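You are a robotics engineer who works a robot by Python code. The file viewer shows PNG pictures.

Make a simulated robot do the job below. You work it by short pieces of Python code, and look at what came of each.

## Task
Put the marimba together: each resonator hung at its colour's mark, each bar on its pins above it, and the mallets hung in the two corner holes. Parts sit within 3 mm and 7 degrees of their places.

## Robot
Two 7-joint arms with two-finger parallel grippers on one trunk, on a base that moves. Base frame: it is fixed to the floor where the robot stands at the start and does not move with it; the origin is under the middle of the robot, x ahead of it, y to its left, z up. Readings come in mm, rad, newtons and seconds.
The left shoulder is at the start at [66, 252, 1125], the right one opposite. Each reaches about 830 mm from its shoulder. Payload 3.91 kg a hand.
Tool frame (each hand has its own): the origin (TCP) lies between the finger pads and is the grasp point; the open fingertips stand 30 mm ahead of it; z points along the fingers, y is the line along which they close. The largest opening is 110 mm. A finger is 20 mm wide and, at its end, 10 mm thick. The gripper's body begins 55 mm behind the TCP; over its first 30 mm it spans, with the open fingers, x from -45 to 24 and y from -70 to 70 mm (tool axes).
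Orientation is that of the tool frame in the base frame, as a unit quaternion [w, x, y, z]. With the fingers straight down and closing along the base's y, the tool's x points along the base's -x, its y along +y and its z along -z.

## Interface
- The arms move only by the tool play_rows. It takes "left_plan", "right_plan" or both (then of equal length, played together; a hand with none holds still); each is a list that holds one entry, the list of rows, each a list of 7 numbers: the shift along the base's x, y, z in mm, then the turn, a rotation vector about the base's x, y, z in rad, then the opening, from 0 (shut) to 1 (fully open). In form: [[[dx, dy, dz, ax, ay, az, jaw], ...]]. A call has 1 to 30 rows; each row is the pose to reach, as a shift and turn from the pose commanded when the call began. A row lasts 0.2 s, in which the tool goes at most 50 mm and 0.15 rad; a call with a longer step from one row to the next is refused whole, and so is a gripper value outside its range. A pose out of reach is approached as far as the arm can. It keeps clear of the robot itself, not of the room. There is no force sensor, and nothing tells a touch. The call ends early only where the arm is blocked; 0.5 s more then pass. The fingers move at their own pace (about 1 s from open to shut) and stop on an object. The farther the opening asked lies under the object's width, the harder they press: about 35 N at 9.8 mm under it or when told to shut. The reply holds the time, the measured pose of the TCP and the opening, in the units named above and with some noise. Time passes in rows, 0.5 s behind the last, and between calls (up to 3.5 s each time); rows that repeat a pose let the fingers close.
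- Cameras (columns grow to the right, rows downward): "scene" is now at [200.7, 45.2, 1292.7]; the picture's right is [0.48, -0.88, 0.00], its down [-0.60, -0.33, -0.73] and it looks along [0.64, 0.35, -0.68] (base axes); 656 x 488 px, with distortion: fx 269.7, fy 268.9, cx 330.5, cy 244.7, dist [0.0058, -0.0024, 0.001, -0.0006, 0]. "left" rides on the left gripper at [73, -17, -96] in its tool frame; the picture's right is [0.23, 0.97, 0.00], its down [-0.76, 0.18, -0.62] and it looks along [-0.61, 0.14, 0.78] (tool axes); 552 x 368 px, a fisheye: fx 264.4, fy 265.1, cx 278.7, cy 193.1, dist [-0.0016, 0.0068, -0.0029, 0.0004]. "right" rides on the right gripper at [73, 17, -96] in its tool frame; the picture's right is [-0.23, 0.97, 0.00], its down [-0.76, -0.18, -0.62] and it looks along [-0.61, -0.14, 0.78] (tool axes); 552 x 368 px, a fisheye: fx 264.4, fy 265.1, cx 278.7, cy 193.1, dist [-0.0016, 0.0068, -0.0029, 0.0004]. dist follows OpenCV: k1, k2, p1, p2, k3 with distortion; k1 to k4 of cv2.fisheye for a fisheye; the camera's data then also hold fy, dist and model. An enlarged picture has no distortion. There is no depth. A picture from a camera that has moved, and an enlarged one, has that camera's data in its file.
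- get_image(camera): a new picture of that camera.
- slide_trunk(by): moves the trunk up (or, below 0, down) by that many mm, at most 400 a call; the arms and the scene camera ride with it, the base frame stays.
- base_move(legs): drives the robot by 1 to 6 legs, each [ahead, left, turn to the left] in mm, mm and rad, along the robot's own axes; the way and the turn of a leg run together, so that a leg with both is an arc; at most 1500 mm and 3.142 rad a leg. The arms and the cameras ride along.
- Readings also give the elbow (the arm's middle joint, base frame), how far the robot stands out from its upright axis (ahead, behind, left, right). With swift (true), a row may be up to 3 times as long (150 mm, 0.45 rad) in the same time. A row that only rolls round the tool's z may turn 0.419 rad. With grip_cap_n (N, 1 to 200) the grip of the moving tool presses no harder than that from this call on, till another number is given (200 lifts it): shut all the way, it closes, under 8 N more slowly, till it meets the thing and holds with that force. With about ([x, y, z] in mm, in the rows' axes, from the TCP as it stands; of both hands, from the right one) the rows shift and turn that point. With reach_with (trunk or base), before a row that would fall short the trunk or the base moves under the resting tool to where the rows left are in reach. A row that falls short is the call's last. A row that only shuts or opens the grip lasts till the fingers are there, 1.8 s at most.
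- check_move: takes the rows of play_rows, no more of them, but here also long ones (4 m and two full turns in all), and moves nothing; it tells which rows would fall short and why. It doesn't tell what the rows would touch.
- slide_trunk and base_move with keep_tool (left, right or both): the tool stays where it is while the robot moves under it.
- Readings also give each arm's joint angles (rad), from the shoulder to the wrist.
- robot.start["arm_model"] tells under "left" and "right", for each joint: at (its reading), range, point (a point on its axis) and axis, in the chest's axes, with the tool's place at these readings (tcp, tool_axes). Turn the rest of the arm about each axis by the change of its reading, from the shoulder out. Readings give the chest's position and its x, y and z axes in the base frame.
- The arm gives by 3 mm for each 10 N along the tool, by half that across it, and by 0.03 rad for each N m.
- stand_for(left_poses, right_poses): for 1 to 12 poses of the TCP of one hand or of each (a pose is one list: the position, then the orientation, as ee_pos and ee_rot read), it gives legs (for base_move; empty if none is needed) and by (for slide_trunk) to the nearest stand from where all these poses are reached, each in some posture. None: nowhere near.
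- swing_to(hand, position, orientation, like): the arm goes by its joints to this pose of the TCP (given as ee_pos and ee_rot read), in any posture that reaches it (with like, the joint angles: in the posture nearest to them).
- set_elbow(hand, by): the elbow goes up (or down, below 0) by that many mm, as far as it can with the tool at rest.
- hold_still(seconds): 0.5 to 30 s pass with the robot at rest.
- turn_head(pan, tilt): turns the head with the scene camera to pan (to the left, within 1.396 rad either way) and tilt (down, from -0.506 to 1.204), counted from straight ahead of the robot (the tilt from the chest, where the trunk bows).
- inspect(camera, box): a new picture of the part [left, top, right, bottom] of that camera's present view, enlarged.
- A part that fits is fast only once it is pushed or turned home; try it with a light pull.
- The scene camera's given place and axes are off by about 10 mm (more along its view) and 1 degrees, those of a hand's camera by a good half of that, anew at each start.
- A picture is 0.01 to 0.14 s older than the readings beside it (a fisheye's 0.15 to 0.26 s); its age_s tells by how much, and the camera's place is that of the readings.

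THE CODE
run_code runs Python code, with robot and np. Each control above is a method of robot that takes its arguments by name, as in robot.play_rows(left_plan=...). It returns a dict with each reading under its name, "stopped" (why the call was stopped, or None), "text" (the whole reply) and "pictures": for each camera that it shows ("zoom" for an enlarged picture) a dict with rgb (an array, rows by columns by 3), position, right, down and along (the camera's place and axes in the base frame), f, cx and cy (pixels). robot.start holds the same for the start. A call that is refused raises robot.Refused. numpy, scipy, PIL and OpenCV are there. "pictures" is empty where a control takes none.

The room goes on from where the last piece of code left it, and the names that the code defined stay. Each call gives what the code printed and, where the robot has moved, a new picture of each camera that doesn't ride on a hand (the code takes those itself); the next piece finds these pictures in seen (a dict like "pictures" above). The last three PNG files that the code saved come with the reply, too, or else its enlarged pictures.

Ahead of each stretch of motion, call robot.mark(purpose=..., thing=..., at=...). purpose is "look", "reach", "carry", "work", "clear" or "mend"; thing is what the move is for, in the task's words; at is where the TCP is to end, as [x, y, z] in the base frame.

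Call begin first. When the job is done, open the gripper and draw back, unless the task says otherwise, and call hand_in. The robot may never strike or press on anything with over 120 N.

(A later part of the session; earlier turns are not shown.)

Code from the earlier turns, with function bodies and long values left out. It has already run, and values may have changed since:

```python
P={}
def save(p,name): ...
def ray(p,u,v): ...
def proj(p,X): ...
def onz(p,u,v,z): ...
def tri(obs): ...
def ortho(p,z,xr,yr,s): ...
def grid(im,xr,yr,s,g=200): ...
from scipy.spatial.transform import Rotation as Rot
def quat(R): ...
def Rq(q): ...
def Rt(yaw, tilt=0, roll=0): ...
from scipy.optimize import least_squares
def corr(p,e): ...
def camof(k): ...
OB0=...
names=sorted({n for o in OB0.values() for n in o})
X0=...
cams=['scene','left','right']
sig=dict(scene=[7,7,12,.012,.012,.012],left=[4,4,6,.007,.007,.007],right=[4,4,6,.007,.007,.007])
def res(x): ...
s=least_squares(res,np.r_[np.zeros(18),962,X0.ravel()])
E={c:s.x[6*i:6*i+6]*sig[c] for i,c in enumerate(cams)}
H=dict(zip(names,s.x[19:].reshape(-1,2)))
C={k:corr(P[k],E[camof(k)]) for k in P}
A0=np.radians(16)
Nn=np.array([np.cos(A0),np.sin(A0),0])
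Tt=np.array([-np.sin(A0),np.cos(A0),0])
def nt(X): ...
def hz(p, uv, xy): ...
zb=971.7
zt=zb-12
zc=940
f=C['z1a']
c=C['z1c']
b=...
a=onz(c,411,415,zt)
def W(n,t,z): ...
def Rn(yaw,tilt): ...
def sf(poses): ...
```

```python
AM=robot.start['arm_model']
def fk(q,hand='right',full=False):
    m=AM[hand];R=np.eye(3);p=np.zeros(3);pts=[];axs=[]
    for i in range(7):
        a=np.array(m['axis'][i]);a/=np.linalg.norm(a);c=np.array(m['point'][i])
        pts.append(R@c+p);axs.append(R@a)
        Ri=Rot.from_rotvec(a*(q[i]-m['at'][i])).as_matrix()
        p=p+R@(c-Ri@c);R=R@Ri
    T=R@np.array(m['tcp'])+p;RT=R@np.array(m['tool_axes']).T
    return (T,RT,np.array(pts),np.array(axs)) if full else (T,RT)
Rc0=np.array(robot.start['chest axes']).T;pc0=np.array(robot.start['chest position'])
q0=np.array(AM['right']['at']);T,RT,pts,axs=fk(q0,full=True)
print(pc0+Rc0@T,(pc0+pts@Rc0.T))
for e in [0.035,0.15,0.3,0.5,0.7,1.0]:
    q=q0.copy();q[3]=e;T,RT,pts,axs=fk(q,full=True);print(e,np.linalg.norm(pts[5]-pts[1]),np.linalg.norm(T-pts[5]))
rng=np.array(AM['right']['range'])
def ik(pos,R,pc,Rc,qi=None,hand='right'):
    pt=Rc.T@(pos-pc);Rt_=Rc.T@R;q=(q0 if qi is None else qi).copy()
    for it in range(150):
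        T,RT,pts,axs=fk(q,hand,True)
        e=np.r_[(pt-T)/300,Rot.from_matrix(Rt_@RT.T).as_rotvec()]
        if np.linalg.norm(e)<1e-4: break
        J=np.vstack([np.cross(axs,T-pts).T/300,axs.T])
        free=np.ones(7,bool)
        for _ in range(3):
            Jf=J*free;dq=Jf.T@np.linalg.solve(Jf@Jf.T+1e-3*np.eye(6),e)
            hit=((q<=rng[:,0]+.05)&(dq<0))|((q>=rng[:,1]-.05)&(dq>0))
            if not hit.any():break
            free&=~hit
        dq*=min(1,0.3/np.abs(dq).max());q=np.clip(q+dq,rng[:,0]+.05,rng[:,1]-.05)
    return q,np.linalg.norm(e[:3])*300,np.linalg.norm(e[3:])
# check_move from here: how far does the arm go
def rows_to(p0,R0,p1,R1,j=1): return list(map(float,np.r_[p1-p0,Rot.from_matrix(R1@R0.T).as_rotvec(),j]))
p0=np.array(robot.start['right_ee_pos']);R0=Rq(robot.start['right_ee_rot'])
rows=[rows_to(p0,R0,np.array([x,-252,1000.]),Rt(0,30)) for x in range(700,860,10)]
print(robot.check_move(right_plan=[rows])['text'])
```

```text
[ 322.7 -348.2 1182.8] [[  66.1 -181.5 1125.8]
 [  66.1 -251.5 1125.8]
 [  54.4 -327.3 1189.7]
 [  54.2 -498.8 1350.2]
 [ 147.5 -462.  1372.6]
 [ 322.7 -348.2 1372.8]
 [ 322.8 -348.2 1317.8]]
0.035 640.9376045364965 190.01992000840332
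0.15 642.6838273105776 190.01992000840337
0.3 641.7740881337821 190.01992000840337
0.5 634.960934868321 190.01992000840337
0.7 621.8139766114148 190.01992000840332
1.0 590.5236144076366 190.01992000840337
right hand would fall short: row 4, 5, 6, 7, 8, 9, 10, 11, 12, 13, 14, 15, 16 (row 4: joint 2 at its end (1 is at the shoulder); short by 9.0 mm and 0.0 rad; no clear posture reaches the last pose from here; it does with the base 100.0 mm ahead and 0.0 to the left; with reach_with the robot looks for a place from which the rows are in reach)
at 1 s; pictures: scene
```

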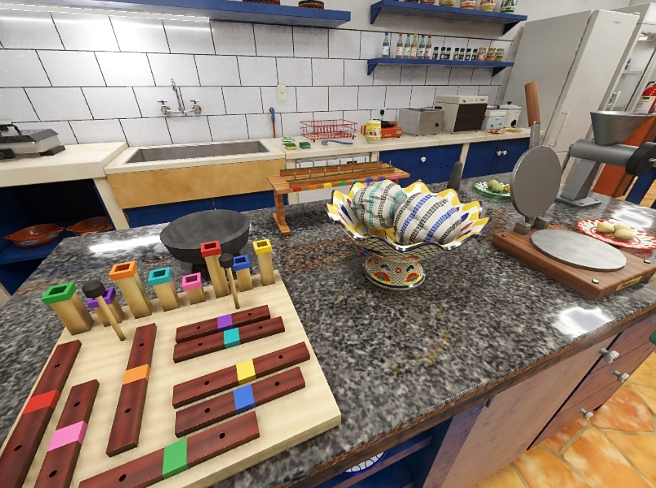

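```python
def RG(yaw,tilt): return Rt(16+yaw,tilt,180)
def tcp_for(g,R,ahead=20): return g-ahead*R[:,2]
def emu(bn,bt,h,seq,dz=125,show=True):
    Rz=Rot.from_euler('z',-(16+h),degrees=True).as_matrix();b=W(bn,bt,0)
    rows=[];prevR=R0
    for nm,g,R in seq:
        p=Rz@(tcp_for(g,R)-b)-[0,0,dz];rows.append(rows_to(p0,R0,p,Rz@R))
    return robot.check_move(right_plan=[rows])['text']
def myreach(bn,bt,h,seq,dz=125):
    Rz=Rot.from_euler('z',(16+h),degrees=True).as_matrix();b=W(bn,bt,0)
    pc=b+Rz@(pc0+[0,0,dz]);Rc=Rz@Rc0;q=q0.copy();out=[]
    sh=pc+Rc@np.array([20,-252,0])
    for nm,g,R in seq:
        p=tcp_for(g,R);q,e,er=ik(p,R,pc,Rc,q)
        T,RT,pts,axs=fk(q,full=True)
        out.append((nm,round(np.linalg.norm(p-190*R[:,2]-sh)),round(e),round(er,2),np.round(q,2).tolist(),nt(pc+Rc@pts[3]).round().tolist()))
    return out
tl=35
seq=[('mid',W(650,-150,1280),RG(0,tl)),('redR',W(668,-39,1065),RG(0,tl)),('redUp',W(984,-271,1230),RG(0,tl)),('red',W(984,-271,1082),RG(0,tl)),('pinkUp',W(984,-593,1170),RG(0,tl)),('pink',W(984,-593,1082),RG(0,tl)),('malF',W(1043,-636,1220),RG(-20,45)),
 ('mid',W(650,-150,1280),RG(0,tl)),('greenR',W(668,188,1040),RG(90,tl)),('purR',W(668,143,1013),RG(90,tl)),('redB',W(520,190,965),RG(0,tl)),('pinkB',W(458,142,965),RG(0,tl)),('greenB',W(388,23,965),RG(90,tl)),('purB',W(576,-80,965),RG(90,tl))]
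for cand in [(88,-370,75),(88,-430,90)]:
    print(cand,emu(*cand,seq))
    for o in myreach(*cand,seq):print(o)
```

```text
(88, -370, 75) right hand would fall short: row 1, 2, 3, 4, 5, 6, 7, 8, 9, 11, 12, 13 (row 1: joint 6, 7 at its end (1 is at the shoulder); short by 85.0 mm and 1.239 rad; another posture of the arm reaches the last pose; with reach_with the robot looks for a place from which the rows are in reach)
('mid', 350, 194, np.float64(0.57), [-0.23, 2.42, 0.99, 2.46, -1.28, 1.96, -2.95], [590.0, -242.0, 1441.0])
('redR', 388, 85, np.float64(0.4), [-0.15, 2.52, -0.23, 2.34, -2.62, 0.86, -2.95], [589.0, -248.0, 1447.0])
('redUp', 547, 39, np.float64(0.14), [-0.21, 2.52, -1.15, 0.96, -2.81, -0.83, -2.95], [602.0, -262.0, 1439.0])
('red', 525, 18, np.float64(0.12), [-0.33, 2.52, -0.98, 1.35, -2.81, -0.31, -2.95], [607.0, -236.0, 1413.0])
('pinkUp', 569, 85, np.float64(0.44), [0.23, 1.78, -1.77, 0.08, -2.81, -1.18, -2.95], [670.0, -453.0, 1290.0])
('pink', 561, 91, np.float64(0.42), [-0.49, 1.64, -1.1, 0.08, -2.81, -1.02, -2.95], [672.0, -453.0, 1237.0])
('malF', 607, 33, np.float64(0.15), [0.61, 1.81, -2.17, 0.08, -2.81, -0.99, -2.95], [660.0, -479.0, 1302.0])
('mid', 350, 237, np.float64(0.48), [-0.4, 2.52, -0.95, 0.08, -2.81, -1.96, -2.67], [609.0, -225.0, 1399.0])
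('greenR', 544, 186, np.float64(1.27), [-0.85, 2.52, 0.19, 0.08, -2.81, -1.96, -2.95], [602.0, -157.0, 1286.0])
('purR', 512, 174, np.float64(1.3), [-0.88, 2.52, 0.16, 0.08, -2.81, -1.96, -2.95], [603.0, -157.0, 1276.0])
('redB', 575, 343, np.float64(1.04), [-1.0, 2.52, 0.07, 0.08, -2.81, -1.96, -2.51], [605.0, -158.0, 1243.0])
('pinkB', 526, 365, np.float64(1.06), [-1.03, 2.52, 0.1, 0.08, -2.81, -1.96, -2.51], [605.0, -158.0, 1236.0])
('greenB', 299, 349, np.float64(1.42), [-1.06, 2.52, 0.34, 0.08, -2.81, -1.96, -2.95], [600.0, -153.0, 1230.0])
('purB', 307, 246, np.float64(1.39), [-1.01, 2.52, 0.08, 0.08, -2.81, -1.96, -2.95], [605.0, -158.0, 1241.0])
(88, -430, 90) right hand would fall short: row 1, 2, 3, 4, 5, 6, 7, 8, 9, 11, 12, 13 (row 1: joint 6, 7 at its end (1 is at the shoulder); short by 136.0 mm and 1.1 rad; another posture of the arm reaches the last pose; with reach_with the robot looks for a place from which the rows are in reach)
code13:31: RuntimeWarning: divide by zero encountered in scalar divide
  dq*=min(1,0.3/np.abs(dq).max());q=np.clip(q+dq,rng[:,0]+.05,rng[:,1]-.05)
('mid', 350, 198, np.float64(0.59), [0.0, 2.27, 0.65, 2.46, -1.3, 1.96, -2.95], [583.0, -237.0, 1441.0])
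('redR', 386, 76, np.float64(0.31), [-0.06, 2.52, -0.54, 2.26, -2.58, 0.69, -2.95], [547.0, -207.0, 1461.0])
('redUp', 553, 22, np.float64(0.14), [-0.02, 2.48, -1.44, 1.17, -2.81, -0.68, -2.95], [568.0, -242.0, 1462.0])
('red', 532, 18, np.float64(0.13), [-0.17, 2.32, -1.24, 1.32, -2.81, -0.32, -2.95], [602.0, -231.0, 1410.0])
('pinkUp', 579, 122, np.float64(0.39), [1.01, 1.88, -2.52, 0.08, -2.81, -1.27, -2.95], [662.0, -428.0, 1313.0])
('pink', 572, 165, np.float64(0.35), [0.9, 1.73, -2.52, 0.08, -2.81, -1.2, -2.95], [671.0, -400.0, 1273.0])
('malF', 617, 108, np.float64(0.18), [1.07, 1.99, -2.52, 0.08, -2.81, -1.13, -2.95], [651.0, -450.0, 1336.0])
('mid', 350, 368, np.float64(1.06), [-0.09, 2.47, -2.52, 0.08, -2.81, -1.96, -2.95], [561.0, -248.0, 1472.0])
('greenR', 544, 101, np.float64(0.88), [-1.1, 2.52, -2.52, 0.08, -0.5, -1.24, -2.95], [549.0, -104.0, 1271.0])
('purR', 511, 146, np.float64(0.89), [-1.1, 2.52, -2.52, 0.08, -0.75, -1.25, -2.95], [549.0, -104.0, 1271.0])
('redB', 569, 257, np.float64(0.52), [-1.1, 2.52, -2.52, 0.08, -0.65, -1.52, -2.27], [549.0, -104.0, 1271.0])
('pinkB', 519, 298, np.float64(0.6), [-1.1, 2.52, -2.52, 0.08, -0.63, -1.63, -2.24], [549.0, -104.0, 1271.0])
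('greenB', 294, 327, np.float64(1.11), [-1.1, 2.52, -2.52, 0.08, -0.2, -1.77, -2.95], [549.0, -104.0, 1271.0])
('purB', 309, 301, np.float64(1.04), [-1.1, 2.52, -2.52, 0.08, -0.66, -1.6, -2.95], [549.0, -104.0, 1271.0])
at 1 s; pictures: scene
```

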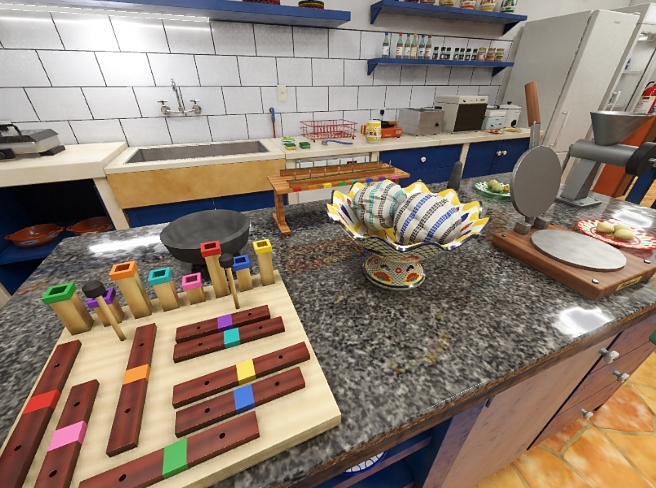

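```python
def rv(a,t): return Rot.from_rotvec(a*t).as_matrix()
def sub1(w,u,v):
    u=u-w*(w@u);v=v-w*(w@v);return np.arctan2(w@np.cross(u,v),u@v)
def three(R,a1,a2,a3):
    u=a3;v=R@a3;c=a1@a2
    al=(c*(a2@u)-a1@v)/(c*c-1);be=(c*(a1@v)-a2@u)/(c*c-1);cr=np.cross(a1,a2)
    g2=(1-al*al-be*be-2*al*be*c)/(cr@cr)
    if g2<0:g2=0
    out=[]
    for s in (1,-1):
        z=al*a1+be*a2+s*np.sqrt(g2)*cr
        t2=sub1(a2,u,z);t1=sub1(a1,z,v);R3=(rv(a1,t1)@rv(a2,t2)).T@R
        x=np.cross(a3,a2);out.append((t1,t2,sub1(a3,x,R3@x)))
    return out
m=AM['right'];AX=np.array(m['axis']);AX/=np.linalg.norm(AX,axis=1)[:,None];PT=np.array(m['point']);S_=PT[1];W_=PT[5];E_=PT[3]
RT0=np.array(m['tool_axes']).T;U_,_,V_=np.linalg.svd(RT0);RT0=U_@V_
q4s=np.linspace(0.2,2.513,300);d4=np.array([np.linalg.norm(E_+rv(AX[3],t-q0[3])@(W_-E_)-S_) for t in q4s])
def wrapto(q):
    mid=rng.mean(1);return (q-mid+np.pi)%(2*np.pi)-np.pi+mid
def aik(pos,R,pc,Rc,psis=np.radians(np.arange(-120,121,10))):
    pt=Rc.T@(pos-pc);Rr=Rc.T@R;w=pt-190*Rr[:,2];d=np.linalg.norm(w-S_)
    if d>d4[0] or d<d4[-1]: return d,[]
    q4=np.interp(-d,-d4,q4s);R4=rv(AX[3],q4-q0[3]);w0=E_+R4@(W_-E_)-S_
    def fr(a,b): a=a/np.linalg.norm(a);b=b-a*(a@b);b/=np.linalg.norm(b);return np.array([a,b,np.cross(a,b)]).T
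    F0=fr(w0,E_-S_);F1=fr(w-S_,Rc.T@[0,0,1]);out=[]
    for ps in psis:
        Rs=F1@rv(np.array([1.,0,0]),ps)@F0.T;el=pc+Rc@(S_+Rs@(E_-S_))
        for a in three(Rs,*AX[:3]):
            for b in three((Rs@R4).T@Rr@RT0.T,*AX[4:]):
                q=wrapto(q0+np.r_[a,q4-q0[3],b]);mg=min((q-rng[:,0]).min(),(rng[:,1]-q).min())
                if mg>0: out.append((round(np.degrees(ps)),q,el,mg))
    return d,out
def standpose(bn,bt,h,dz=125):
    Rz=Rot.from_euler('z',(16+h),degrees=True).as_matrix();return W(bn,bt,0)+Rz@(pc0+[0,0,dz]),Rz@Rc0
def report(pc,Rc,seq):
    for nm,g,R in seq:
        d,o=aik(tcp_for(g,R),R,pc,Rc);s=''
        for br in (1,0):
          for wb in (1,0):
            oo=[x for x in o if (x[1][1]>np.pi/2)==br and (x[1][5]>0)==wb and x[3]>.08]
            if oo:
                b=oo[len(oo)//2]
                s+=f" | {'F' if br else 'N'}{'+' if wb else '-'} psi {oo[0][0]}..{oo[-1][0]} q7 {b[1][6]:.1f} q6 {b[1][5]:.1f}"
        print(nm,round(d),s)
for cand in [(88,-350,55),(88,-370,75),(88,-430,90)]:
    print(cand);report(*standpose(*cand),seq)
```

```text
(88, -350, 55)
mid 405  | F+ psi 50..80 q7 1.9 q6 1.8 | F- psi 50..80 q7 -1.3 q6 -1.8 | N+ psi 80..80 q7 1.9 q6 1.9 | N- psi 80..80 q7 -1.3 q6 -1.9
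redR 456  | F+ psi 70..80 q7 2.0 q6 1.7 | F- psi 70..80 q7 -1.1 q6 -1.7 | N+ psi 50..100 q7 2.0 q6 1.7 | N- psi 50..100 q7 -1.1 q6 -1.7
redUp 578  | F+ psi 30..110 q7 0.9 q6 1.2 | F- psi 30..110 q7 -2.2 q6 -1.2 | N+ psi -120..120 q7 -0.1 q6 0.8 | N- psi -120..120 q7 2.9 q6 -0.9
red 558  | F+ psi 20..90 q7 1.1 q6 0.9 | F- psi 20..90 q7 -2.0 q6 -0.9 | N+ psi -120..120 q7 -0.3 q6 0.5 | N- psi -120..120 q7 2.8 q6 -0.6
pinkUp 561  | F+ psi -100..120 q7 0.2 q6 0.6 | F- psi -100..120 q7 -2.8 q6 -0.9 | N+ psi -120..120 q7 -1.0 q6 1.1 | N- psi -120..120 q7 2.1 q6 -1.1
pink 553  | F+ psi -60..110 q7 0.2 q6 0.4 | F- psi -60..110 q7 -2.8 q6 -0.5 | N+ psi -120..120 q7 -1.1 q6 0.9 | N- psi -120..120 q7 2.0 q6 -0.9
malF 601  | F+ psi -110..110 q7 0.2 q6 0.5 | F- psi -110..110 q7 -2.7 q6 -0.6 | N+ psi -120..120 q7 -0.5 q6 0.9 | N- psi -120..120 q7 2.7 q6 -0.9
mid 405  | F+ psi 50..80 q7 1.9 q6 1.8 | F- psi 50..80 q7 -1.3 q6 -1.8 | N+ psi 80..80 q7 1.9 q6 1.9 | N- psi 80..80 q7 -1.3 q6 -1.9
greenR 610  | N+ psi 40..120 q7 -0.2 q6 0.8 | N- psi 40..120 q7 2.8 q6 -0.7
purR 576  | N+ psi 50..120 q7 -0.1 q6 0.9 | N- psi 50..50 q7 2.9 q6 -0.5
redB 644 
pinkB 593  | N+ psi 40..120 q7 2.1 q6 1.6 | N- psi 40..120 q7 -1.0 q6 -1.6
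greenB 365  | N+ psi 40..120 q7 1.3 q6 1.0 | N- psi 40..120 q7 -1.9 q6 -1.0
purB 360  | F+ psi 40..70 q7 0.9 q6 0.5 | F- psi 40..70 q7 -2.2 q6 -0.5 | N+ psi 70..120 q7 0.4 q6 1.0 | N- psi 70..110 q7 -2.7 q6 -0.9
(88, -370, 75)
mid 350  | F+ psi 50..80 q7 1.9 q6 1.7 | F- psi 50..80 q7 -1.3 q6 -1.7
redR 388  | F+ psi 40..80 q7 2.2 q6 1.4 | F- psi 40..80 q7 -0.9 q6 -1.4 | N+ psi 70..90 q7 2.1 q6 1.7 | N- psi 70..90 q7 -1.0 q6 -1.7
redUp 547  | F+ psi 20..120 q7 0.9 q6 1.2 | F- psi 20..120 q7 -2.2 q6 -1.2 | N+ psi -120..120 q7 -0.5 q6 1.0 | N- psi -120..120 q7 2.6 q6 -1.0
red 525  | F+ psi -10..100 q7 1.2 q6 0.8 | F- psi 0..100 q7 -2.0 q6 -0.8 | N+ psi -120..120 q7 -0.7 q6 0.7 | N- psi -120..120 q7 2.4 q6 -0.7
pinkUp 569  | F+ psi -100..120 q7 -0.5 q6 0.6 | F- psi -100..90 q7 2.1 q6 -0.9 | N+ psi -120..120 q7 -1.1 q6 1.3 | N- psi -120..-70 q7 2.1 q6 -1.4
pink 561  | F+ psi -80..120 q7 -0.4 q6 0.4 | F- psi -80..100 q7 2.1 q6 -0.5 | N+ psi -120..120 q7 -1.2 q6 1.1 | N- psi -120..100 q7 2.0 q6 -1.2
malF 607  | F+ psi -110..120 q7 0.1 q6 0.5 | F- psi -110..120 q7 -2.9 q6 -0.6 | N+ psi -120..120 q7 -0.5 q6 1.1 | N- psi -120..120 q7 2.6 q6 -1.1
mid 350  | F+ psi 50..80 q7 1.9 q6 1.7 | F- psi 50..80 q7 -1.3 q6 -1.7
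greenR 544  | F+ psi 40..80 q7 -0.0 q6 0.6 | F- psi 40..40 q7 2.9 q6 -0.4 | N+ psi -120..120 q7 -1.6 q6 0.9 | N- psi -120..-40 q7 1.7 q6 -1.3
purR 512  | F+ psi 30..80 q7 0.1 q6 0.5 | N+ psi -120..120 q7 -1.8 q6 0.9 | N- psi -120..-40 q7 1.5 q6 -1.3
redB 575  | N+ psi 40..120 q7 2.1 q6 1.6 | N- psi 40..120 q7 -1.0 q6 -1.6
pinkB 526  | N+ psi 40..90 q7 2.4 q6 1.6 | N- psi 40..90 q7 -0.7 q6 -1.6
greenB 299  | F+ psi 60..70 q7 1.6 q6 1.0 | F- psi 60..70 q7 -1.6 q6 -1.0 | N+ psi 60..120 q7 1.3 q6 1.2 | N- psi 60..120 q7 -1.9 q6 -1.2
purB 307  | F+ psi 20..80 q7 1.0 q6 0.5 | F- psi 20..80 q7 -1.9 q6 -0.4 | N+ psi -60..120 q7 0.4 q6 0.9 | N- psi -60..110 q7 -2.6 q6 -0.7
(88, -430, 90)
mid 350  | F+ psi 60..80 q7 1.8 q6 1.7 | F- psi 60..80 q7 -1.3 q6 -1.7 | N+ psi -120..-100 q7 -0.5 q6 1.5 | N- psi -120..-100 q7 2.7 q6 -1.5
redR 386  | F+ psi 30..80 q7 2.2 q6 1.4 | F- psi 30..80 q7 -0.9 q6 -1.4 | N+ psi -120..90 q7 0.4 q6 0.2 | N- psi -40..90 q7 -1.1 q6 -1.8
redUp 553  | F+ psi -110..120 q7 0.7 q6 0.8 | F- psi -110..120 q7 -2.3 q6 -0.9 | N+ psi -120..120 q7 -0.5 q6 1.1 | N- psi -120..120 q7 2.6 q6 -1.1
red 532  | F+ psi -80..120 q7 1.0 q6 0.4 | F- psi -80..120 q7 -2.0 q6 -0.5 | N+ psi -120..120 q7 -0.7 q6 0.7 | N- psi -120..120 q7 2.4 q6 -0.7
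pinkUp 579  | F+ psi -100..120 q7 -0.7 q6 0.6 | F- psi -100..0 q7 2.2 q6 -0.7 | N+ psi -120..120 q7 -1.0 q6 1.4 | N- psi -120..-100 q7 2.2 q6 -1.5
pink 572  | F+ psi -90..50 q7 -1.1 q6 0.6 | F- psi -90..0 q7 2.0 q6 -0.8 | N+ psi -120..120 q7 -1.1 q6 1.2 | N- psi -120..-80 q7 2.1 q6 -1.3
malF 617  | F+ psi -120..120 q7 0.4 q6 0.7 | F- psi -120..120 q7 -2.7 q6 -0.8
mid 350  | F+ psi 60..80 q7 1.8 q6 1.7 | F- psi 60..80 q7 -1.3 q6 -1.7 | N+ psi -120..-100 q7 -0.5 q6 1.5 | N- psi -120..-100 q7 2.7 q6 -1.5
greenR 544  | F+ psi 20..80 q7 -0.1 q6 0.5 | F- psi 40..40 q7 2.8 q6 -0.4 | N+ psi -120..120 q7 -1.6 q6 0.9 | N- psi -120..-30 q7 1.6 q6 -1.2
purR 511  | F+ psi 10..80 q7 -0.0 q6 0.4 | F- psi 10..40 q7 1.9 q6 -0.2 | N+ psi -120..120 q7 -1.8 q6 0.9 | N- psi -120..-30 q7 1.4 q6 -1.2
redB 569  | N+ psi -50..120 q7 2.1 q6 1.6 | N- psi 50..120 q7 -1.1 q6 -1.7
pinkB 519  | N+ psi 50..90 q7 2.4 q6 1.6 | N- psi 50..90 q7 -0.7 q6 -1.6
greenB 294  | F+ psi 40..70 q7 1.7 q6 0.9 | F- psi 40..70 q7 -1.4 q6 -0.9 | N+ psi 70..120 q7 1.1 q6 1.3 | N- psi 70..120 q7 -2.0 q6 -1.3
purB 309  | F+ psi 10..110 q7 0.7 q6 0.6 | F- psi 0..100 q7 -1.9 q6 -0.4 | N+ psi -100..120 q7 -2.7 q6 1.2 | N- psi -100..100 q7 0.4 q6 -1.2
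at 1 s; pictures: none, as the robot has not moved
```

```python
def feas(pc,Rc,g,R):
    d,o=aik(tcp_for(g,R),R,pc,Rc,psis=np.radians(np.arange(-20,91,10)))
    oo=[x for x in o if x[1][1]>np.pi/2 and x[1][5]>0]
    if not oo: return d,-1,None
    b=max(oo,key=lambda x:min(x[3],.25)-abs(x[0]-40)*1e-4);return d,b[3],b
tl=32
seq=[('redR',W(668,-39,1065),RG(0,tl)),('redRup',W(668,-39,1130),RG(0,tl)),('yelR',W(668,-130,1048),RG(0,tl)),('redUp',W(984,-271,1230),RG(0,tl)),('pinkUp',W(984,-593,1170),RG(0,tl)),('pink',W(984,-593,1082),RG(0,tl)),('malF',W(1043,-636,1220),RG(-20,45)),
 ('greenR',W(668,188,1040),RG(0,tl)),('purR',W(668,143,1013),RG(90,tl)),('redB',W(520,190,965),RG(0,tl)),('redBup',W(520,170,1100),RG(0,tl)),('pinkB',W(458,142,965),RG(0,tl)),('orB',W(518,82,965),RG(0,tl)),('greenB',W(388,23,965),RG(90,tl)),('blueB',W(428,-55,965),RG(90,tl)),('purB',W(576,-80,965),RG(90,tl))]
for h in [75,85,95,105]:
  for ts in [-280,-320,-360]:
    tb=ts-(66*np.sin(np.radians(h))-252*np.cos(np.radians(h)))
    pc,Rc=standpose(88,tb,h);out=[]
    for nm,g,R in seq:
        d,mg,b=feas(pc,Rc,g,R)
        if mg<0.2 or d>600: out.append(f"{nm}:{d:.0f}/{mg:.2f}"+(f"/{b[0]}" if b else ''))
    print(h,ts,round(tb),out)
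```

```text
75 -280 -279 ['yelR:258/0.01/40', 'pinkUp:619/0.34/40', 'pink:611/0.38/40', 'malF:645/-1.00', 'redB:486/0.02/80', 'redBup:455/0.12/80', 'pinkB:435/0.02/80', 'greenB:223/-1.00', 'blueB:176/-1.00', 'purB:267/0.04/50']
75 -320 -319 ['yelR:283/0.09/40', 'malF:627/0.43/40', 'greenR:550/0.13/80', 'redB:525/-1.00', 'redBup:494/0.04/90', 'pinkB:474/-1.00', 'orB:420/0.14/70', 'greenB:258/0.01/50', 'blueB:204/-1.00', 'purB:283/0.09/50']
75 -360 -359 ['yelR:311/0.19/40', 'malF:611/0.37/40', 'greenR:587/0.01/80', 'redB:564/-1.00', 'redBup:534/-1.00', 'pinkB:513/-1.00', 'orB:458/0.06/70', 'greenB:295/0.13/60', 'blueB:235/-1.00', 'purB:303/0.16/50']
85 -280 -324 ['yelR:261/0.02/40', 'pinkUp:622/0.27/20', 'pink:614/0.28/30', 'malF:648/-1.00', 'redB:486/0.17/70', 'pinkB:435/0.15/70', 'greenB:224/-1.00', 'blueB:177/-1.00', 'purB:270/0.05/50']
85 -320 -364 ['yelR:286/0.10/40', 'pinkUp:603/0.26/10', 'malF:630/0.33/40', 'redB:525/0.09/70', 'redBup:495/0.18/80', 'pinkB:474/0.08/70', 'greenB:259/0.01/40', 'blueB:205/-1.00', 'purB:286/0.10/50']
85 -360 -404 ['malF:614/0.28/40', 'greenR:589/0.16/70', 'redB:564/-1.00', 'redBup:534/0.10/90', 'pinkB:513/0.01/80', 'orB:459/0.19/70', 'greenB:295/0.14/50', 'blueB:237/-1.00', 'purB:306/0.17/50']
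95 -280 -368 ['yelR:271/0.05/40', 'pinkUp:632/0.19/20', 'pink:624/0.17/30', 'malF:658/-1.00', 'greenB:227/-1.00', 'blueB:183/-1.00', 'purB:280/0.08/50']
95 -320 -408 ['yelR:295/0.13/40', 'pinkUp:613/0.19/10', 'pink:605/0.20/20', 'malF:640/0.29/40', 'greenB:261/0.02/40', 'blueB:210/-1.00', 'purB:295/0.14/50']
95 -360 -448 ['malF:625/0.25/20', 'redB:566/0.13/60', 'pinkB:514/0.15/70', 'greenB:297/0.14/40', 'blueB:241/-1.00']
105 -280 -409 ['yelR:287/0.11/40', 'pinkUp:648/-1.00', 'pink:641/0.10/40', 'malF:674/-1.00', 'greenB:232/-1.00', 'blueB:194/-1.00', 'purB:297/0.14/40']
105 -320 -449 ['yelR:309/0.19/40', 'pinkUp:630/0.09/20', 'pink:622/0.08/20', 'malF:657/-1.00', 'greenB:266/0.03/40', 'blueB:220/-1.00', 'purB:311/0.19/50']
105 -360 -489 ['pinkUp:613/0.12/10', 'pink:606/0.11/20', 'malF:642/0.24/30', 'greenR:600/0.34/40', 'greenB:302/0.16/40', 'blueB:249/-1.00']
at 1 s; pictures: none, as the robot has not moved
```

```python
P['rw']=robot.inspect(camera='right',box=[0,0,552,368])['pictures']['zoom']
P['lw']=robot.inspect(camera='left',box=[0,0,552,368])['pictures']['zoom']
print(P['rw']['f'],P['rw']['cx'],P['rw']['cy'])
xr=(-1000,700);yr=(-1400,1200)
a=ortho(P['rw'],0,xr,yr,3.5);b=ortho(P['lw'],0,xr,yr,3.5)
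save(np.vstack([grid(a,xr,yr,3.5),grid(b,xr,yr,3.5)]),'a.png');save(np.hstack([P['lw']['rgb'],P['rw']['rgb']]),'b.png')
```

```text
128.7 275.8 275.8
at 1 s; pictures: a.png, b.png
```

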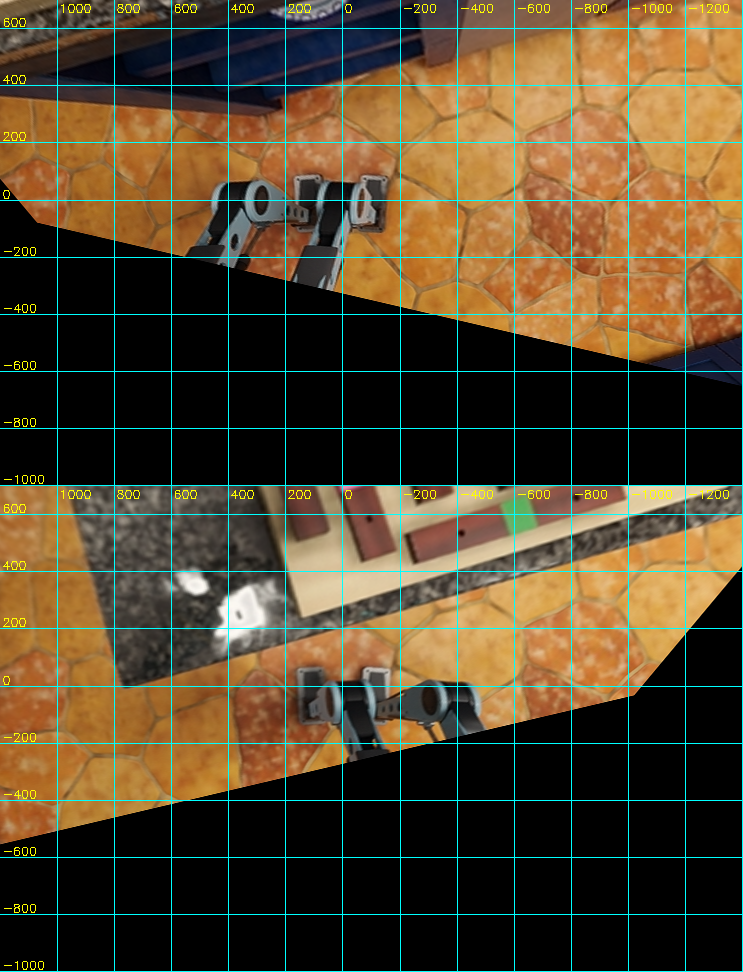

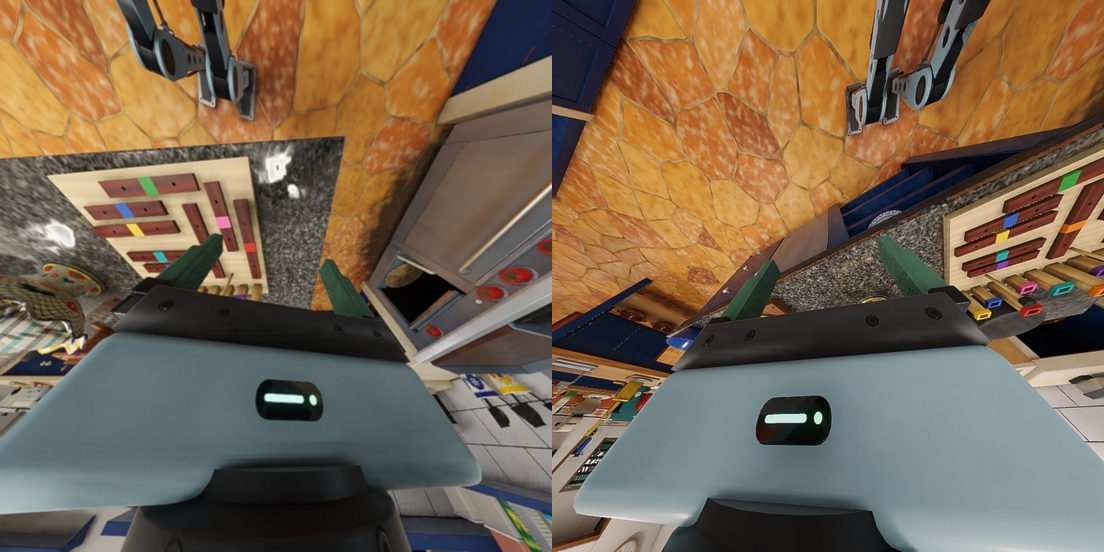

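```python
def emu2(bn,bt,h,seq,dz=120):
    Rz=Rot.from_euler('z',-(16+h),degrees=True).as_matrix();b=W(bn,bt,0)
    rows=[[0,0,0,0,0,-1.5,1],[0,-60,0,0,0,-3.0,1],[-30,-150,0,0,0,-4.5,1]]
    for nm,g,R in seq:
        p=Rz@(tcp_for(g,R)-b)-[0,0,dz];rw=rows_to(p0,R0,p,Rz@R)
        v=np.array(rw[3:6]);a=np.linalg.norm(v)
        if v[2]>0: v=v/a*(a-2*np.pi)
        rw[3:6]=map(float,v);rows.append(rw)
    try: return robot.check_move(right_plan=[rows])['text']
    except robot.Refused as e: return str(e)
tl=32
up=lambda n,t,y=0,z=1200:('up',W(n,t,z),RG(y,tl))
S1=[up(668,-39),('redR',W(668,-39,1065),RG(0,tl)),up(668,-39),up(984,-271,0,1230),('pl',W(984,-271,1082),RG(0,tl)),up(984,-271),up(668,-130),('yelR',W(668,-130,1048),RG(0,tl)),up(668,-130),up(984,-593),('pl',W(984,-593,1082),RG(0,tl))]
S2=[up(668,-39),up(668,188),('g',W(668,188,1040),RG(0,tl)),up(668,188),up(520,190,0,1100),('redB',W(520,190,965),RG(0,tl)),up(520,190,0,1100),('pinkB',W(458,142,965),RG(0,tl)),up(458,142,0,1100),up(984,-271)]
S3=[up(668,-39),up(428,-55,90,1100),('blueB',W(428,-55,965),RG(90,tl)),('greenB',W(388,23,965),RG(90,tl)),up(388,23,90,1100),('purB',W(576,-80,965),RG(90,tl)),up(576,-80,90),up(984,-547),('malF',W(1043,-636,1220),RG(-20,45))]
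for h in [80,90]:
    for ts,SS in [(-320,S1),(-320,S2),(-270,S2),(-440,S3)]:
        tb=ts-(66*np.sin(np.radians(h))-252*np.cos(np.radians(h)))
        print(h,ts,emu2(88,tb,h,SS))
```

```text
80 -320 every row is in reach
80 -320 every row is in reach
80 -270 every row is in reach
80 -440 every row is in reach
90 -320 every row is in reach
90 -320 every row is in reach
90 -270 every row is in reach
90 -440 every row is in reach
at 1 s; pictures: scene
```

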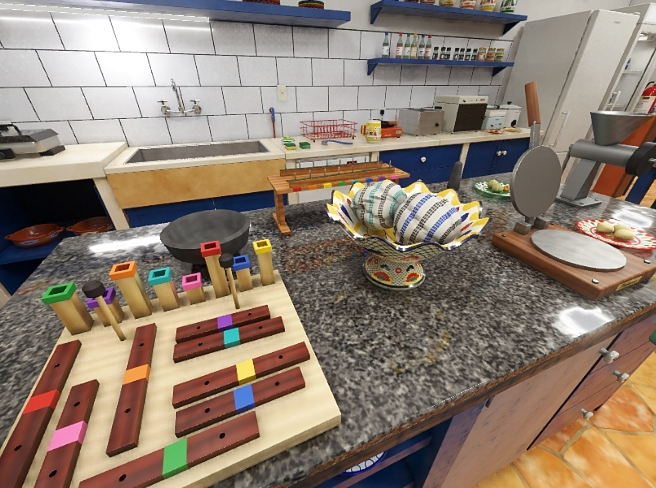

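```python
robot.mark(purpose='reach',thing='red resonator',at=[323.5,-348.1,1303.7])
r=robot.slide_trunk(by=120);print(r['text'])
P['s2']=robot.get_image(camera='scene')['pictures']['scene']
print({k:v for k,v in P['s2'].items() if k!='rgb'})
```

```text
t: 3.4
left_ee_pos: [365.4, 380.2, 1276.2]
left_ee_rot: [-0.003, 0.0, 1.0, 0.001]
left_width: 110.1
left_joint angles: [-0.131, 2.197, 0.525, 1.843, -0.942, 1.58, -2.618]
left_elbow: [84.7, 513.8, 1449.0]
right_ee_pos: [324.1, -349.7, 1300.0]
right_ee_rot: [-0.003, 0.001, 1.0, -0.001]
right_width: 109.9
right_joint angles: [-0.016, 2.197, 0.552, 1.963, -0.867, 1.618, -2.505]
right_elbow: [65.3, -511.9, 1458.1]
trunk travel left (down, up): [-509.0, 5.0]
robot x, y, heading: [-0.6, 2.8, -0.001]
stands out: [417.0, 280.0, 593.0, 594.0]
chest position: [-12.2, -0.8, 1258.8]
chest axes: [[0.99, 0.0, -0.1413], [0.0, 1.0, 0.0001], [0.1413, -0.0001, 0.99]]
head pan, tilt: [-0.099, 0.548]
{'position': array([ 118.6,  -10.3, 1454.6]), 'right': array([-0.1, -1. ,  0. ]), 'down': array([-0.5,  0.1, -0.9]), 'along': array([ 0.8, -0.1, -0.5]), 'f': 269.7, 'cx': 330.5, 'cy': 244.7, 'fy': 268.9, 'dist': array([ 0., -0.,  0., -0.,  0.]), 'model': 'radial', 'age_s': 0.039}
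at 3 s; pictures: scene
```

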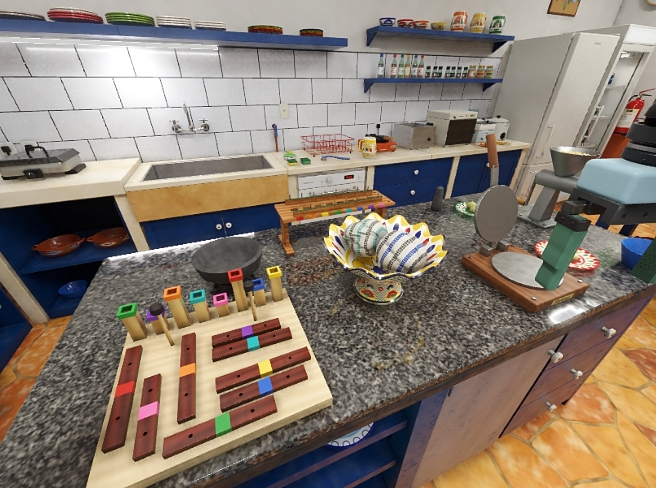

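```python
RD=r
P['z2a']=robot.inspect(camera='scene',box=[268,175,348,235])['pictures']['zoom']
P['z2b']=robot.inspect(camera='scene',box=[325,172,405,232])['pictures']['zoom']
P['z2c']=robot.inspect(camera='scene',box=[265,180,405,285])['pictures']['zoom']
P['z2g']=robot.inspect(camera='scene',box=[500,100,656,310])['pictures']['zoom']
P['z2d']=robot.inspect(camera='scene',box=[110,245,300,385])['pictures']['zoom']
P['z2e']=robot.inspect(camera='scene',box=[90,300,330,480])['pictures']['zoom']
P['r1w']=robot.inspect(camera='right',box=[0,0,552,368])['pictures']['zoom']
save(np.hstack([P['z2a']['rgb'],P['z2b']['rgb']]),'a.png');save(P['z2g'],'b.png');save(np.hstack([P['z2d']['rgb'],P['z2e']['rgb']]),'c.png')
p0=np.array(r['right_ee_pos']);R0=Rq(r['right_ee_rot']);pc0=np.array(r['chest position']);Rc0=np.array(r['chest axes']).T
for h in [80,90]:
    for ts,SS in [(-330,S1),(-330,S2),(-440,S3)]:
        tb=ts-(8*np.sin(np.radians(h))-252*np.cos(np.radians(h)))
        print(h,ts,emu2(88,tb,h,SS,0))
```

```text
80 -330 every row is in reach
80 -330 right hand would fall short: row 9, 10, 11, 12 (row 9: joint 1, 2 at its end (1 is at the shoulder); short by 91.0 mm and 0.0 rad; another posture of the arm reaches the last pose; with reach_with the robot looks for a place from which the rows are in reach)
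80 -440 every row is in reach
90 -330 every row is in reach
90 -330 every row is in reach
90 -440 every row is in reach
at 3 s; pictures: scene, a.png, b.png, c.png
```

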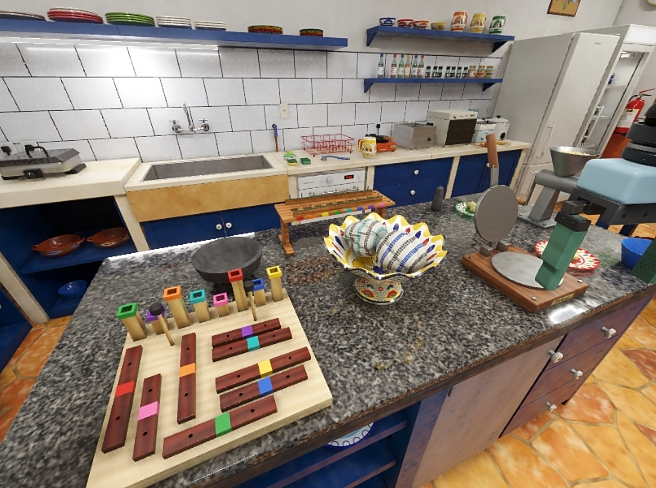

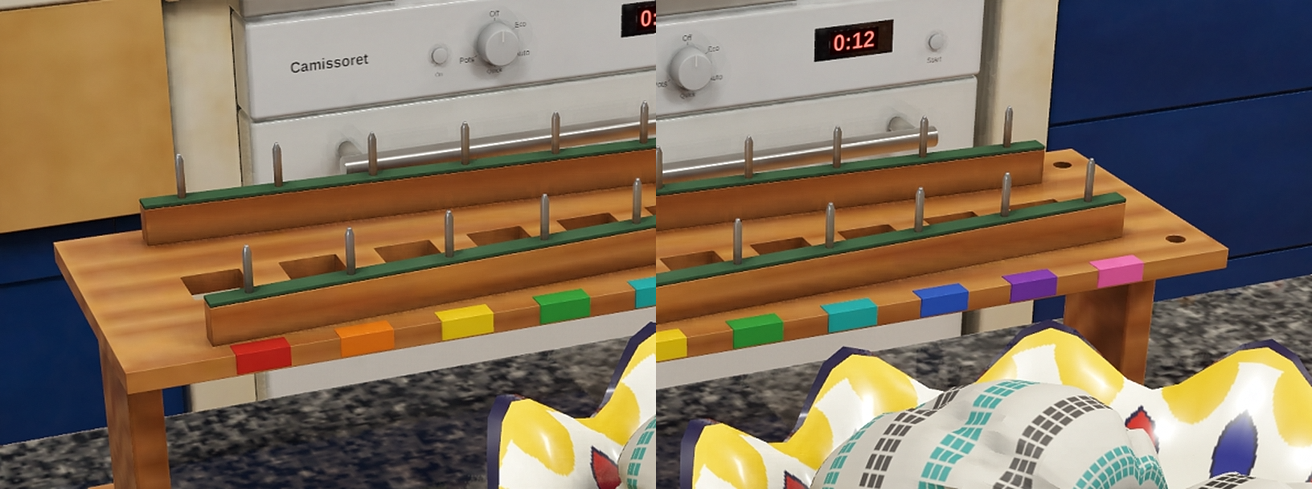

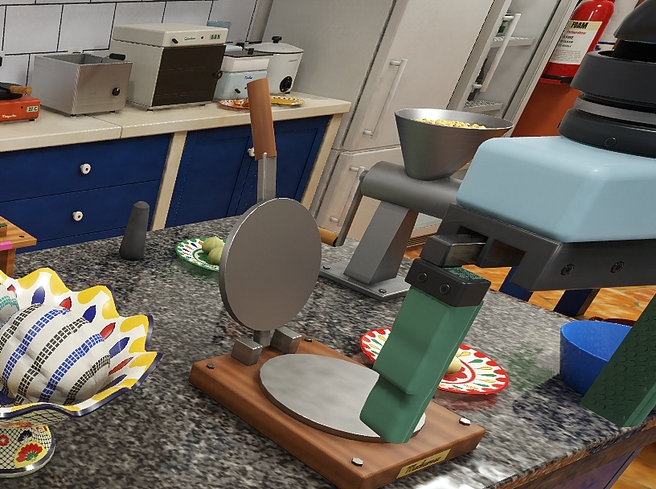

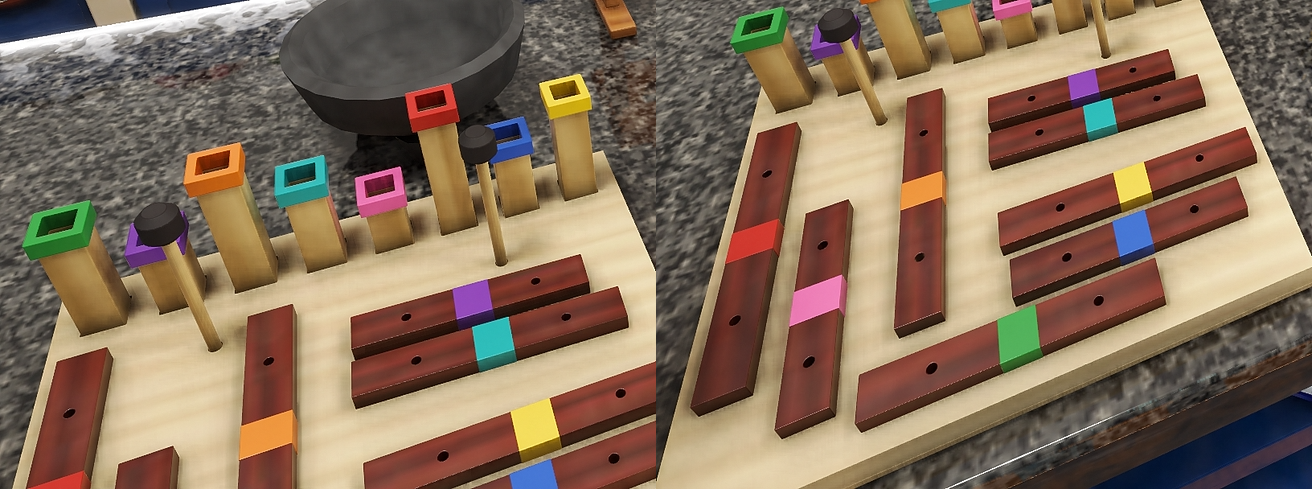

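```python
th=np.radians(106)-(-0.001);tgt=W(88,-338,0)[:2]-np.array([-0.6,2.8])
V=np.array([[np.sin(th),-(1-np.cos(th))],[1-np.cos(th),np.sin(th)]])/th
leg=np.linalg.solve(V,tgt);print(tgt,leg)
robot.mark(purpose='reach',thing='red resonator',at=list(map(float,W(438,-14,1300))))
r=robot.base_move(legs=[[float(leg[0]),float(leg[1]),float(th)]]);print(r['text'])
print(nt(r['robot x, y, heading']))
```

```text
[ 178.4 -303.5] [-156.6 -376.5]
t: 8.4
left_ee_pos: [-287.7, -64.6, 1279.2]
left_ee_rot: [0.001, 0.804, -0.595, 0.0]
left_width: 110.1
left_joint angles: [-0.124, 2.194, 0.525, 1.845, -0.944, 1.58, -2.616]
left_elbow: [-334.7, -369.9, 1447.9]
right_ee_pos: [420.7, 108.4, 1303.5]
right_ee_rot: [-0.002, 0.803, -0.596, 0.0]
right_width: 109.9
right_joint angles: [-0.01, 2.197, 0.552, 1.963, -0.867, 1.618, -2.505]
right_elbow: [654.5, -94.1, 1459.8]
trunk travel left (down, up): [-510.0, 4.0]
robot x, y, heading: [180.7, -303.6, 1.866]
stands out: [414.0, 280.0, 595.0, 593.0]
chest position: [185.1, -315.2, 1260.4]
chest axes: [[-0.2877, 0.9474, -0.1404], [-0.9568, -0.2906, -0.0005], [-0.0413, 0.1342, 0.9901]]
head pan, tilt: [-0.099, 0.548]
cut short: leg 1
[  90.  -341.6    1.9]
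at 8 s; pictures: scene
```

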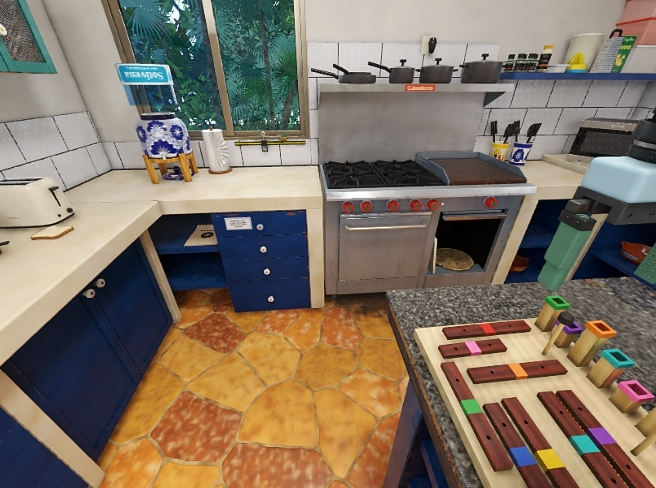

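```python
print(r['stopped'],[k for k in r])
P['s3']=robot.get_image(camera='scene')['pictures']['scene']
P['z3a']=robot.inspect(camera='scene',box=[410,290,656,488])['pictures']['zoom']
P['r2w']=robot.inspect(camera='right',box=[0,0,552,368])['pictures']['zoom']
robot.mark(purpose='look',thing='marimba frame',at=[420.7,108.4,1303.5])
r=robot.turn_head(pan=-1.25,tilt=0.62);RD=r
P['s4']=robot.get_image(camera='scene')['pictures']['scene']
print(nt(P['s4']['position']))
save(P['z3a'],'a.png');save(P['r2w'],'b.png')
```

```text
None ['stopped', 'text', 't', 'left_ee_pos', 'left_ee_rot', 'left_width', 'left_joint angles', 'left_elbow', 'right_ee_pos', 'right_ee_rot', 'right_width', 'right_joint angles', 'right_elbow', 'trunk travel left (down, up)', 'robot x, y, heading', 'stands out', 'chest position', 'chest axes', 'head pan, tilt', 'cut short', 'pictures']
[ 185.9 -292.3 1447.8]
at 10 s; pictures: scene, a.png, b.png
```

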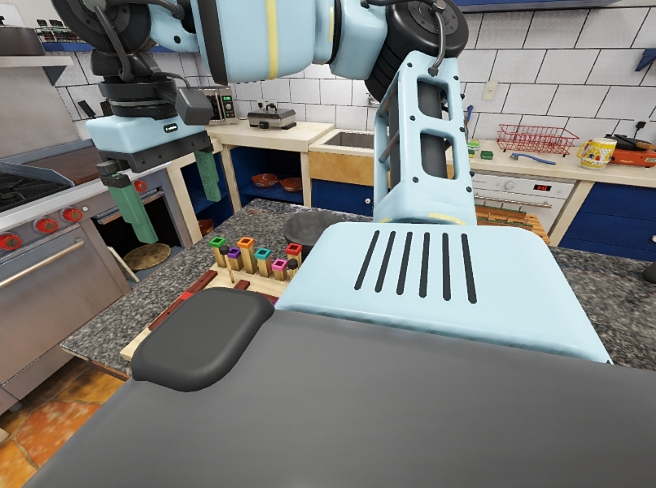

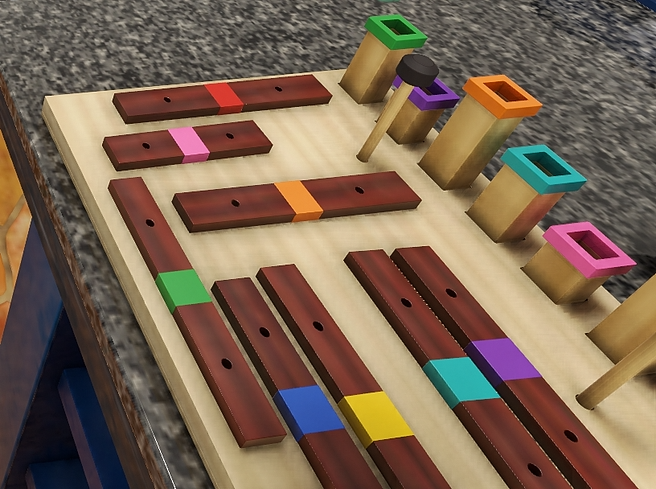

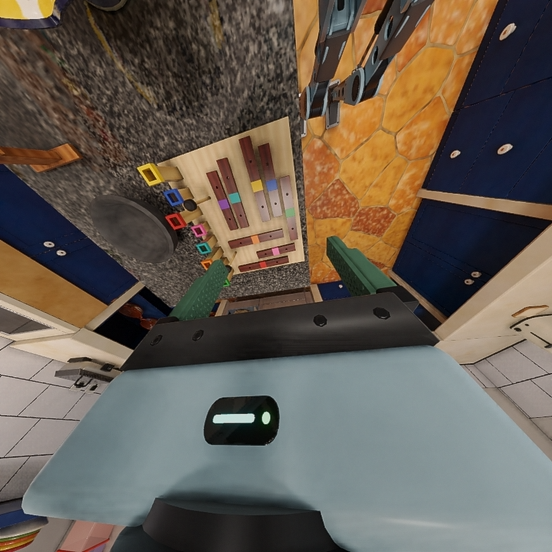

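```python
P['z4g']=robot.inspect(camera='scene',box=[50,40,270,260])['pictures']['zoom']
P['z4r']=robot.inspect(camera='scene',box=[200,222,320,312])['pictures']['zoom']
P['r2']=robot.get_image(camera='right')['pictures']['right']
P['r2z']=robot.inspect(camera='right',box=[40,0,330,220])['pictures']['zoom']
print(P['r2z']['f'])
save(P['z4g'],'a.png');save(P['r2'],'b.png');save(P['r2z'],'c.png')
def toolpts(p,uvs,ax,val,T,R):
    out=[]
    for uv in uvs:
        o,d=ray(p,*uv);o=R.T@(o-T);d=R.T@d;out.append(o+d*(val-o[ax])/d[ax])
    return np.array(out)
T=np.array(RD['right_ee_pos']);R=Rq(RD['right_ee_rot'])
print(toolpts(P['r2w'],[(123,370),(438,345),(153,322),(407,294),(22,512),(205,430)],0,24,T,R))
```

```text
231.4
[[  24.   -60.6  -76.5]
 [  24.    53.6  -77.6]
 [  24.   -66.   -53.4]
 [  24.    59.1  -58.6]
 [  24.   -57.7 -105.4]
 [  24.   -14.3  -93. ]]
at 10 s; pictures: a.png, b.png, c.png
```

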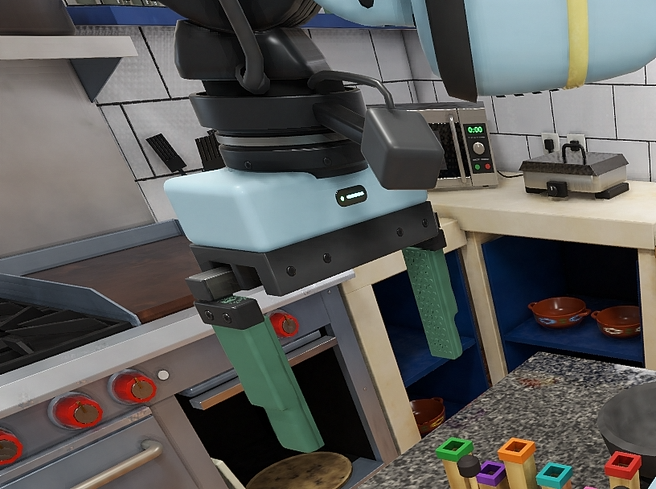

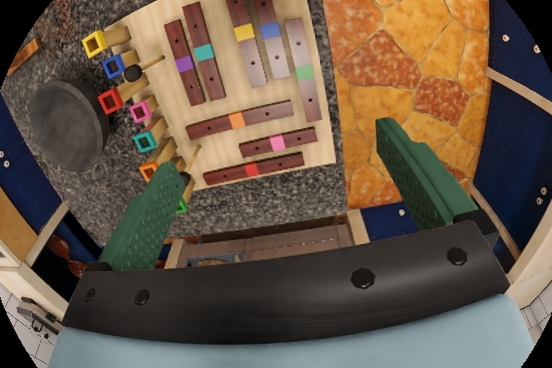

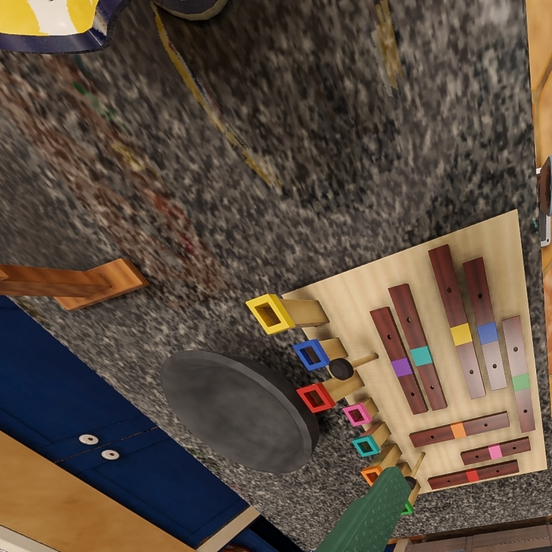

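```python
np.set_printoptions(precision=3,suppress=True,linewidth=160)
for i in range(3):
    g=robot.get_image(camera='right');p=g['pictures']['right']
    print([k for k in g], g.get('right_ee_pos'),g.get('right_ee_rot'),p['position'],p['along'].tolist(),p['age_s'])
T=np.array(RD['right_ee_pos']);R=Rq(RD['right_ee_rot'])
def camrel(p,T,R): return R.T@(p['position']-T),R.T@np.array([p['right'],p['down'],p['along']]).T
print(*camrel(p,T,R),sep='\n')
T=np.array(robot.start['right_ee_pos']);R=Rq(robot.start['right_ee_rot']);print(*camrel(P['right0'],T,R),sep='\n')
T=np.array(RD['right_ee_pos']);Tk,Rk=fk(np.array(RD['right_joint angles']));print(T,np.array(RD['chest position'])+np.array(RD['chest axes']).T@Tk)
print(RD['text'])
```

```text
['stopped', 'text', 'taken', 'pictures'] None None [ 426.7   33.4 1397.3] [-0.0428, 0.6238, -0.7804] 0.249
['stopped', 'text', 'taken', 'pictures'] None None [ 426.7   33.4 1397.3] [-0.0428, 0.6238, -0.7804] 0.249
['stopped', 'text', 'taken', 'pictures'] None None [ 426.7   33.4 1397.3] [-0.0428, 0.6238, -0.7804] 0.249
[ 72.451  16.578 -94.713]
[[-0.224 -0.761 -0.609]
 [ 0.975 -0.176 -0.138]
 [-0.002 -0.624  0.781]]
[ 72.514  16.    -93.045]
[[-0.226 -0.763 -0.605]
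 [ 0.974 -0.178 -0.14 ]
 [-0.001 -0.621  0.784]]
[ 421.7  107.7 1302.7] [ 421.54   107.618 1301.708]
t: 10.2
left_ee_pos: [-285.2, -64.7, 1279.7]
left_ee_rot: [0.002, 0.804, -0.595, -0.001]
left_width: 110.1
left_joint angles: [-0.124, 2.194, 0.525, 1.845, -0.944, 1.58, -2.616]
left_elbow: [-335.0, -368.9, 1448.3]
right_ee_pos: [421.7, 107.7, 1302.7]
right_ee_rot: [-0.001, 0.803, -0.596, 0.0]
right_width: 109.9
right_joint angles: [-0.01, 2.197, 0.553, 1.965, -0.867, 1.618, -2.505]
right_elbow: [654.5, -94.1, 1459.8]
trunk travel left (down, up): [-510.0, 4.0]
robot x, y, heading: [181.0, -303.6, 1.866]
stands out: [414.0, 280.0, 594.0, 594.0]
chest position: [185.7, -315.0, 1258.7]
chest axes: [[-0.288, 0.9473, -0.1401], [-0.9568, -0.2908, 0.0], [-0.0407, 0.1341, 0.9901]]
head pan, tilt: [-1.25, 0.618]
at 10 s; pictures: none, as the robot has not moved
```

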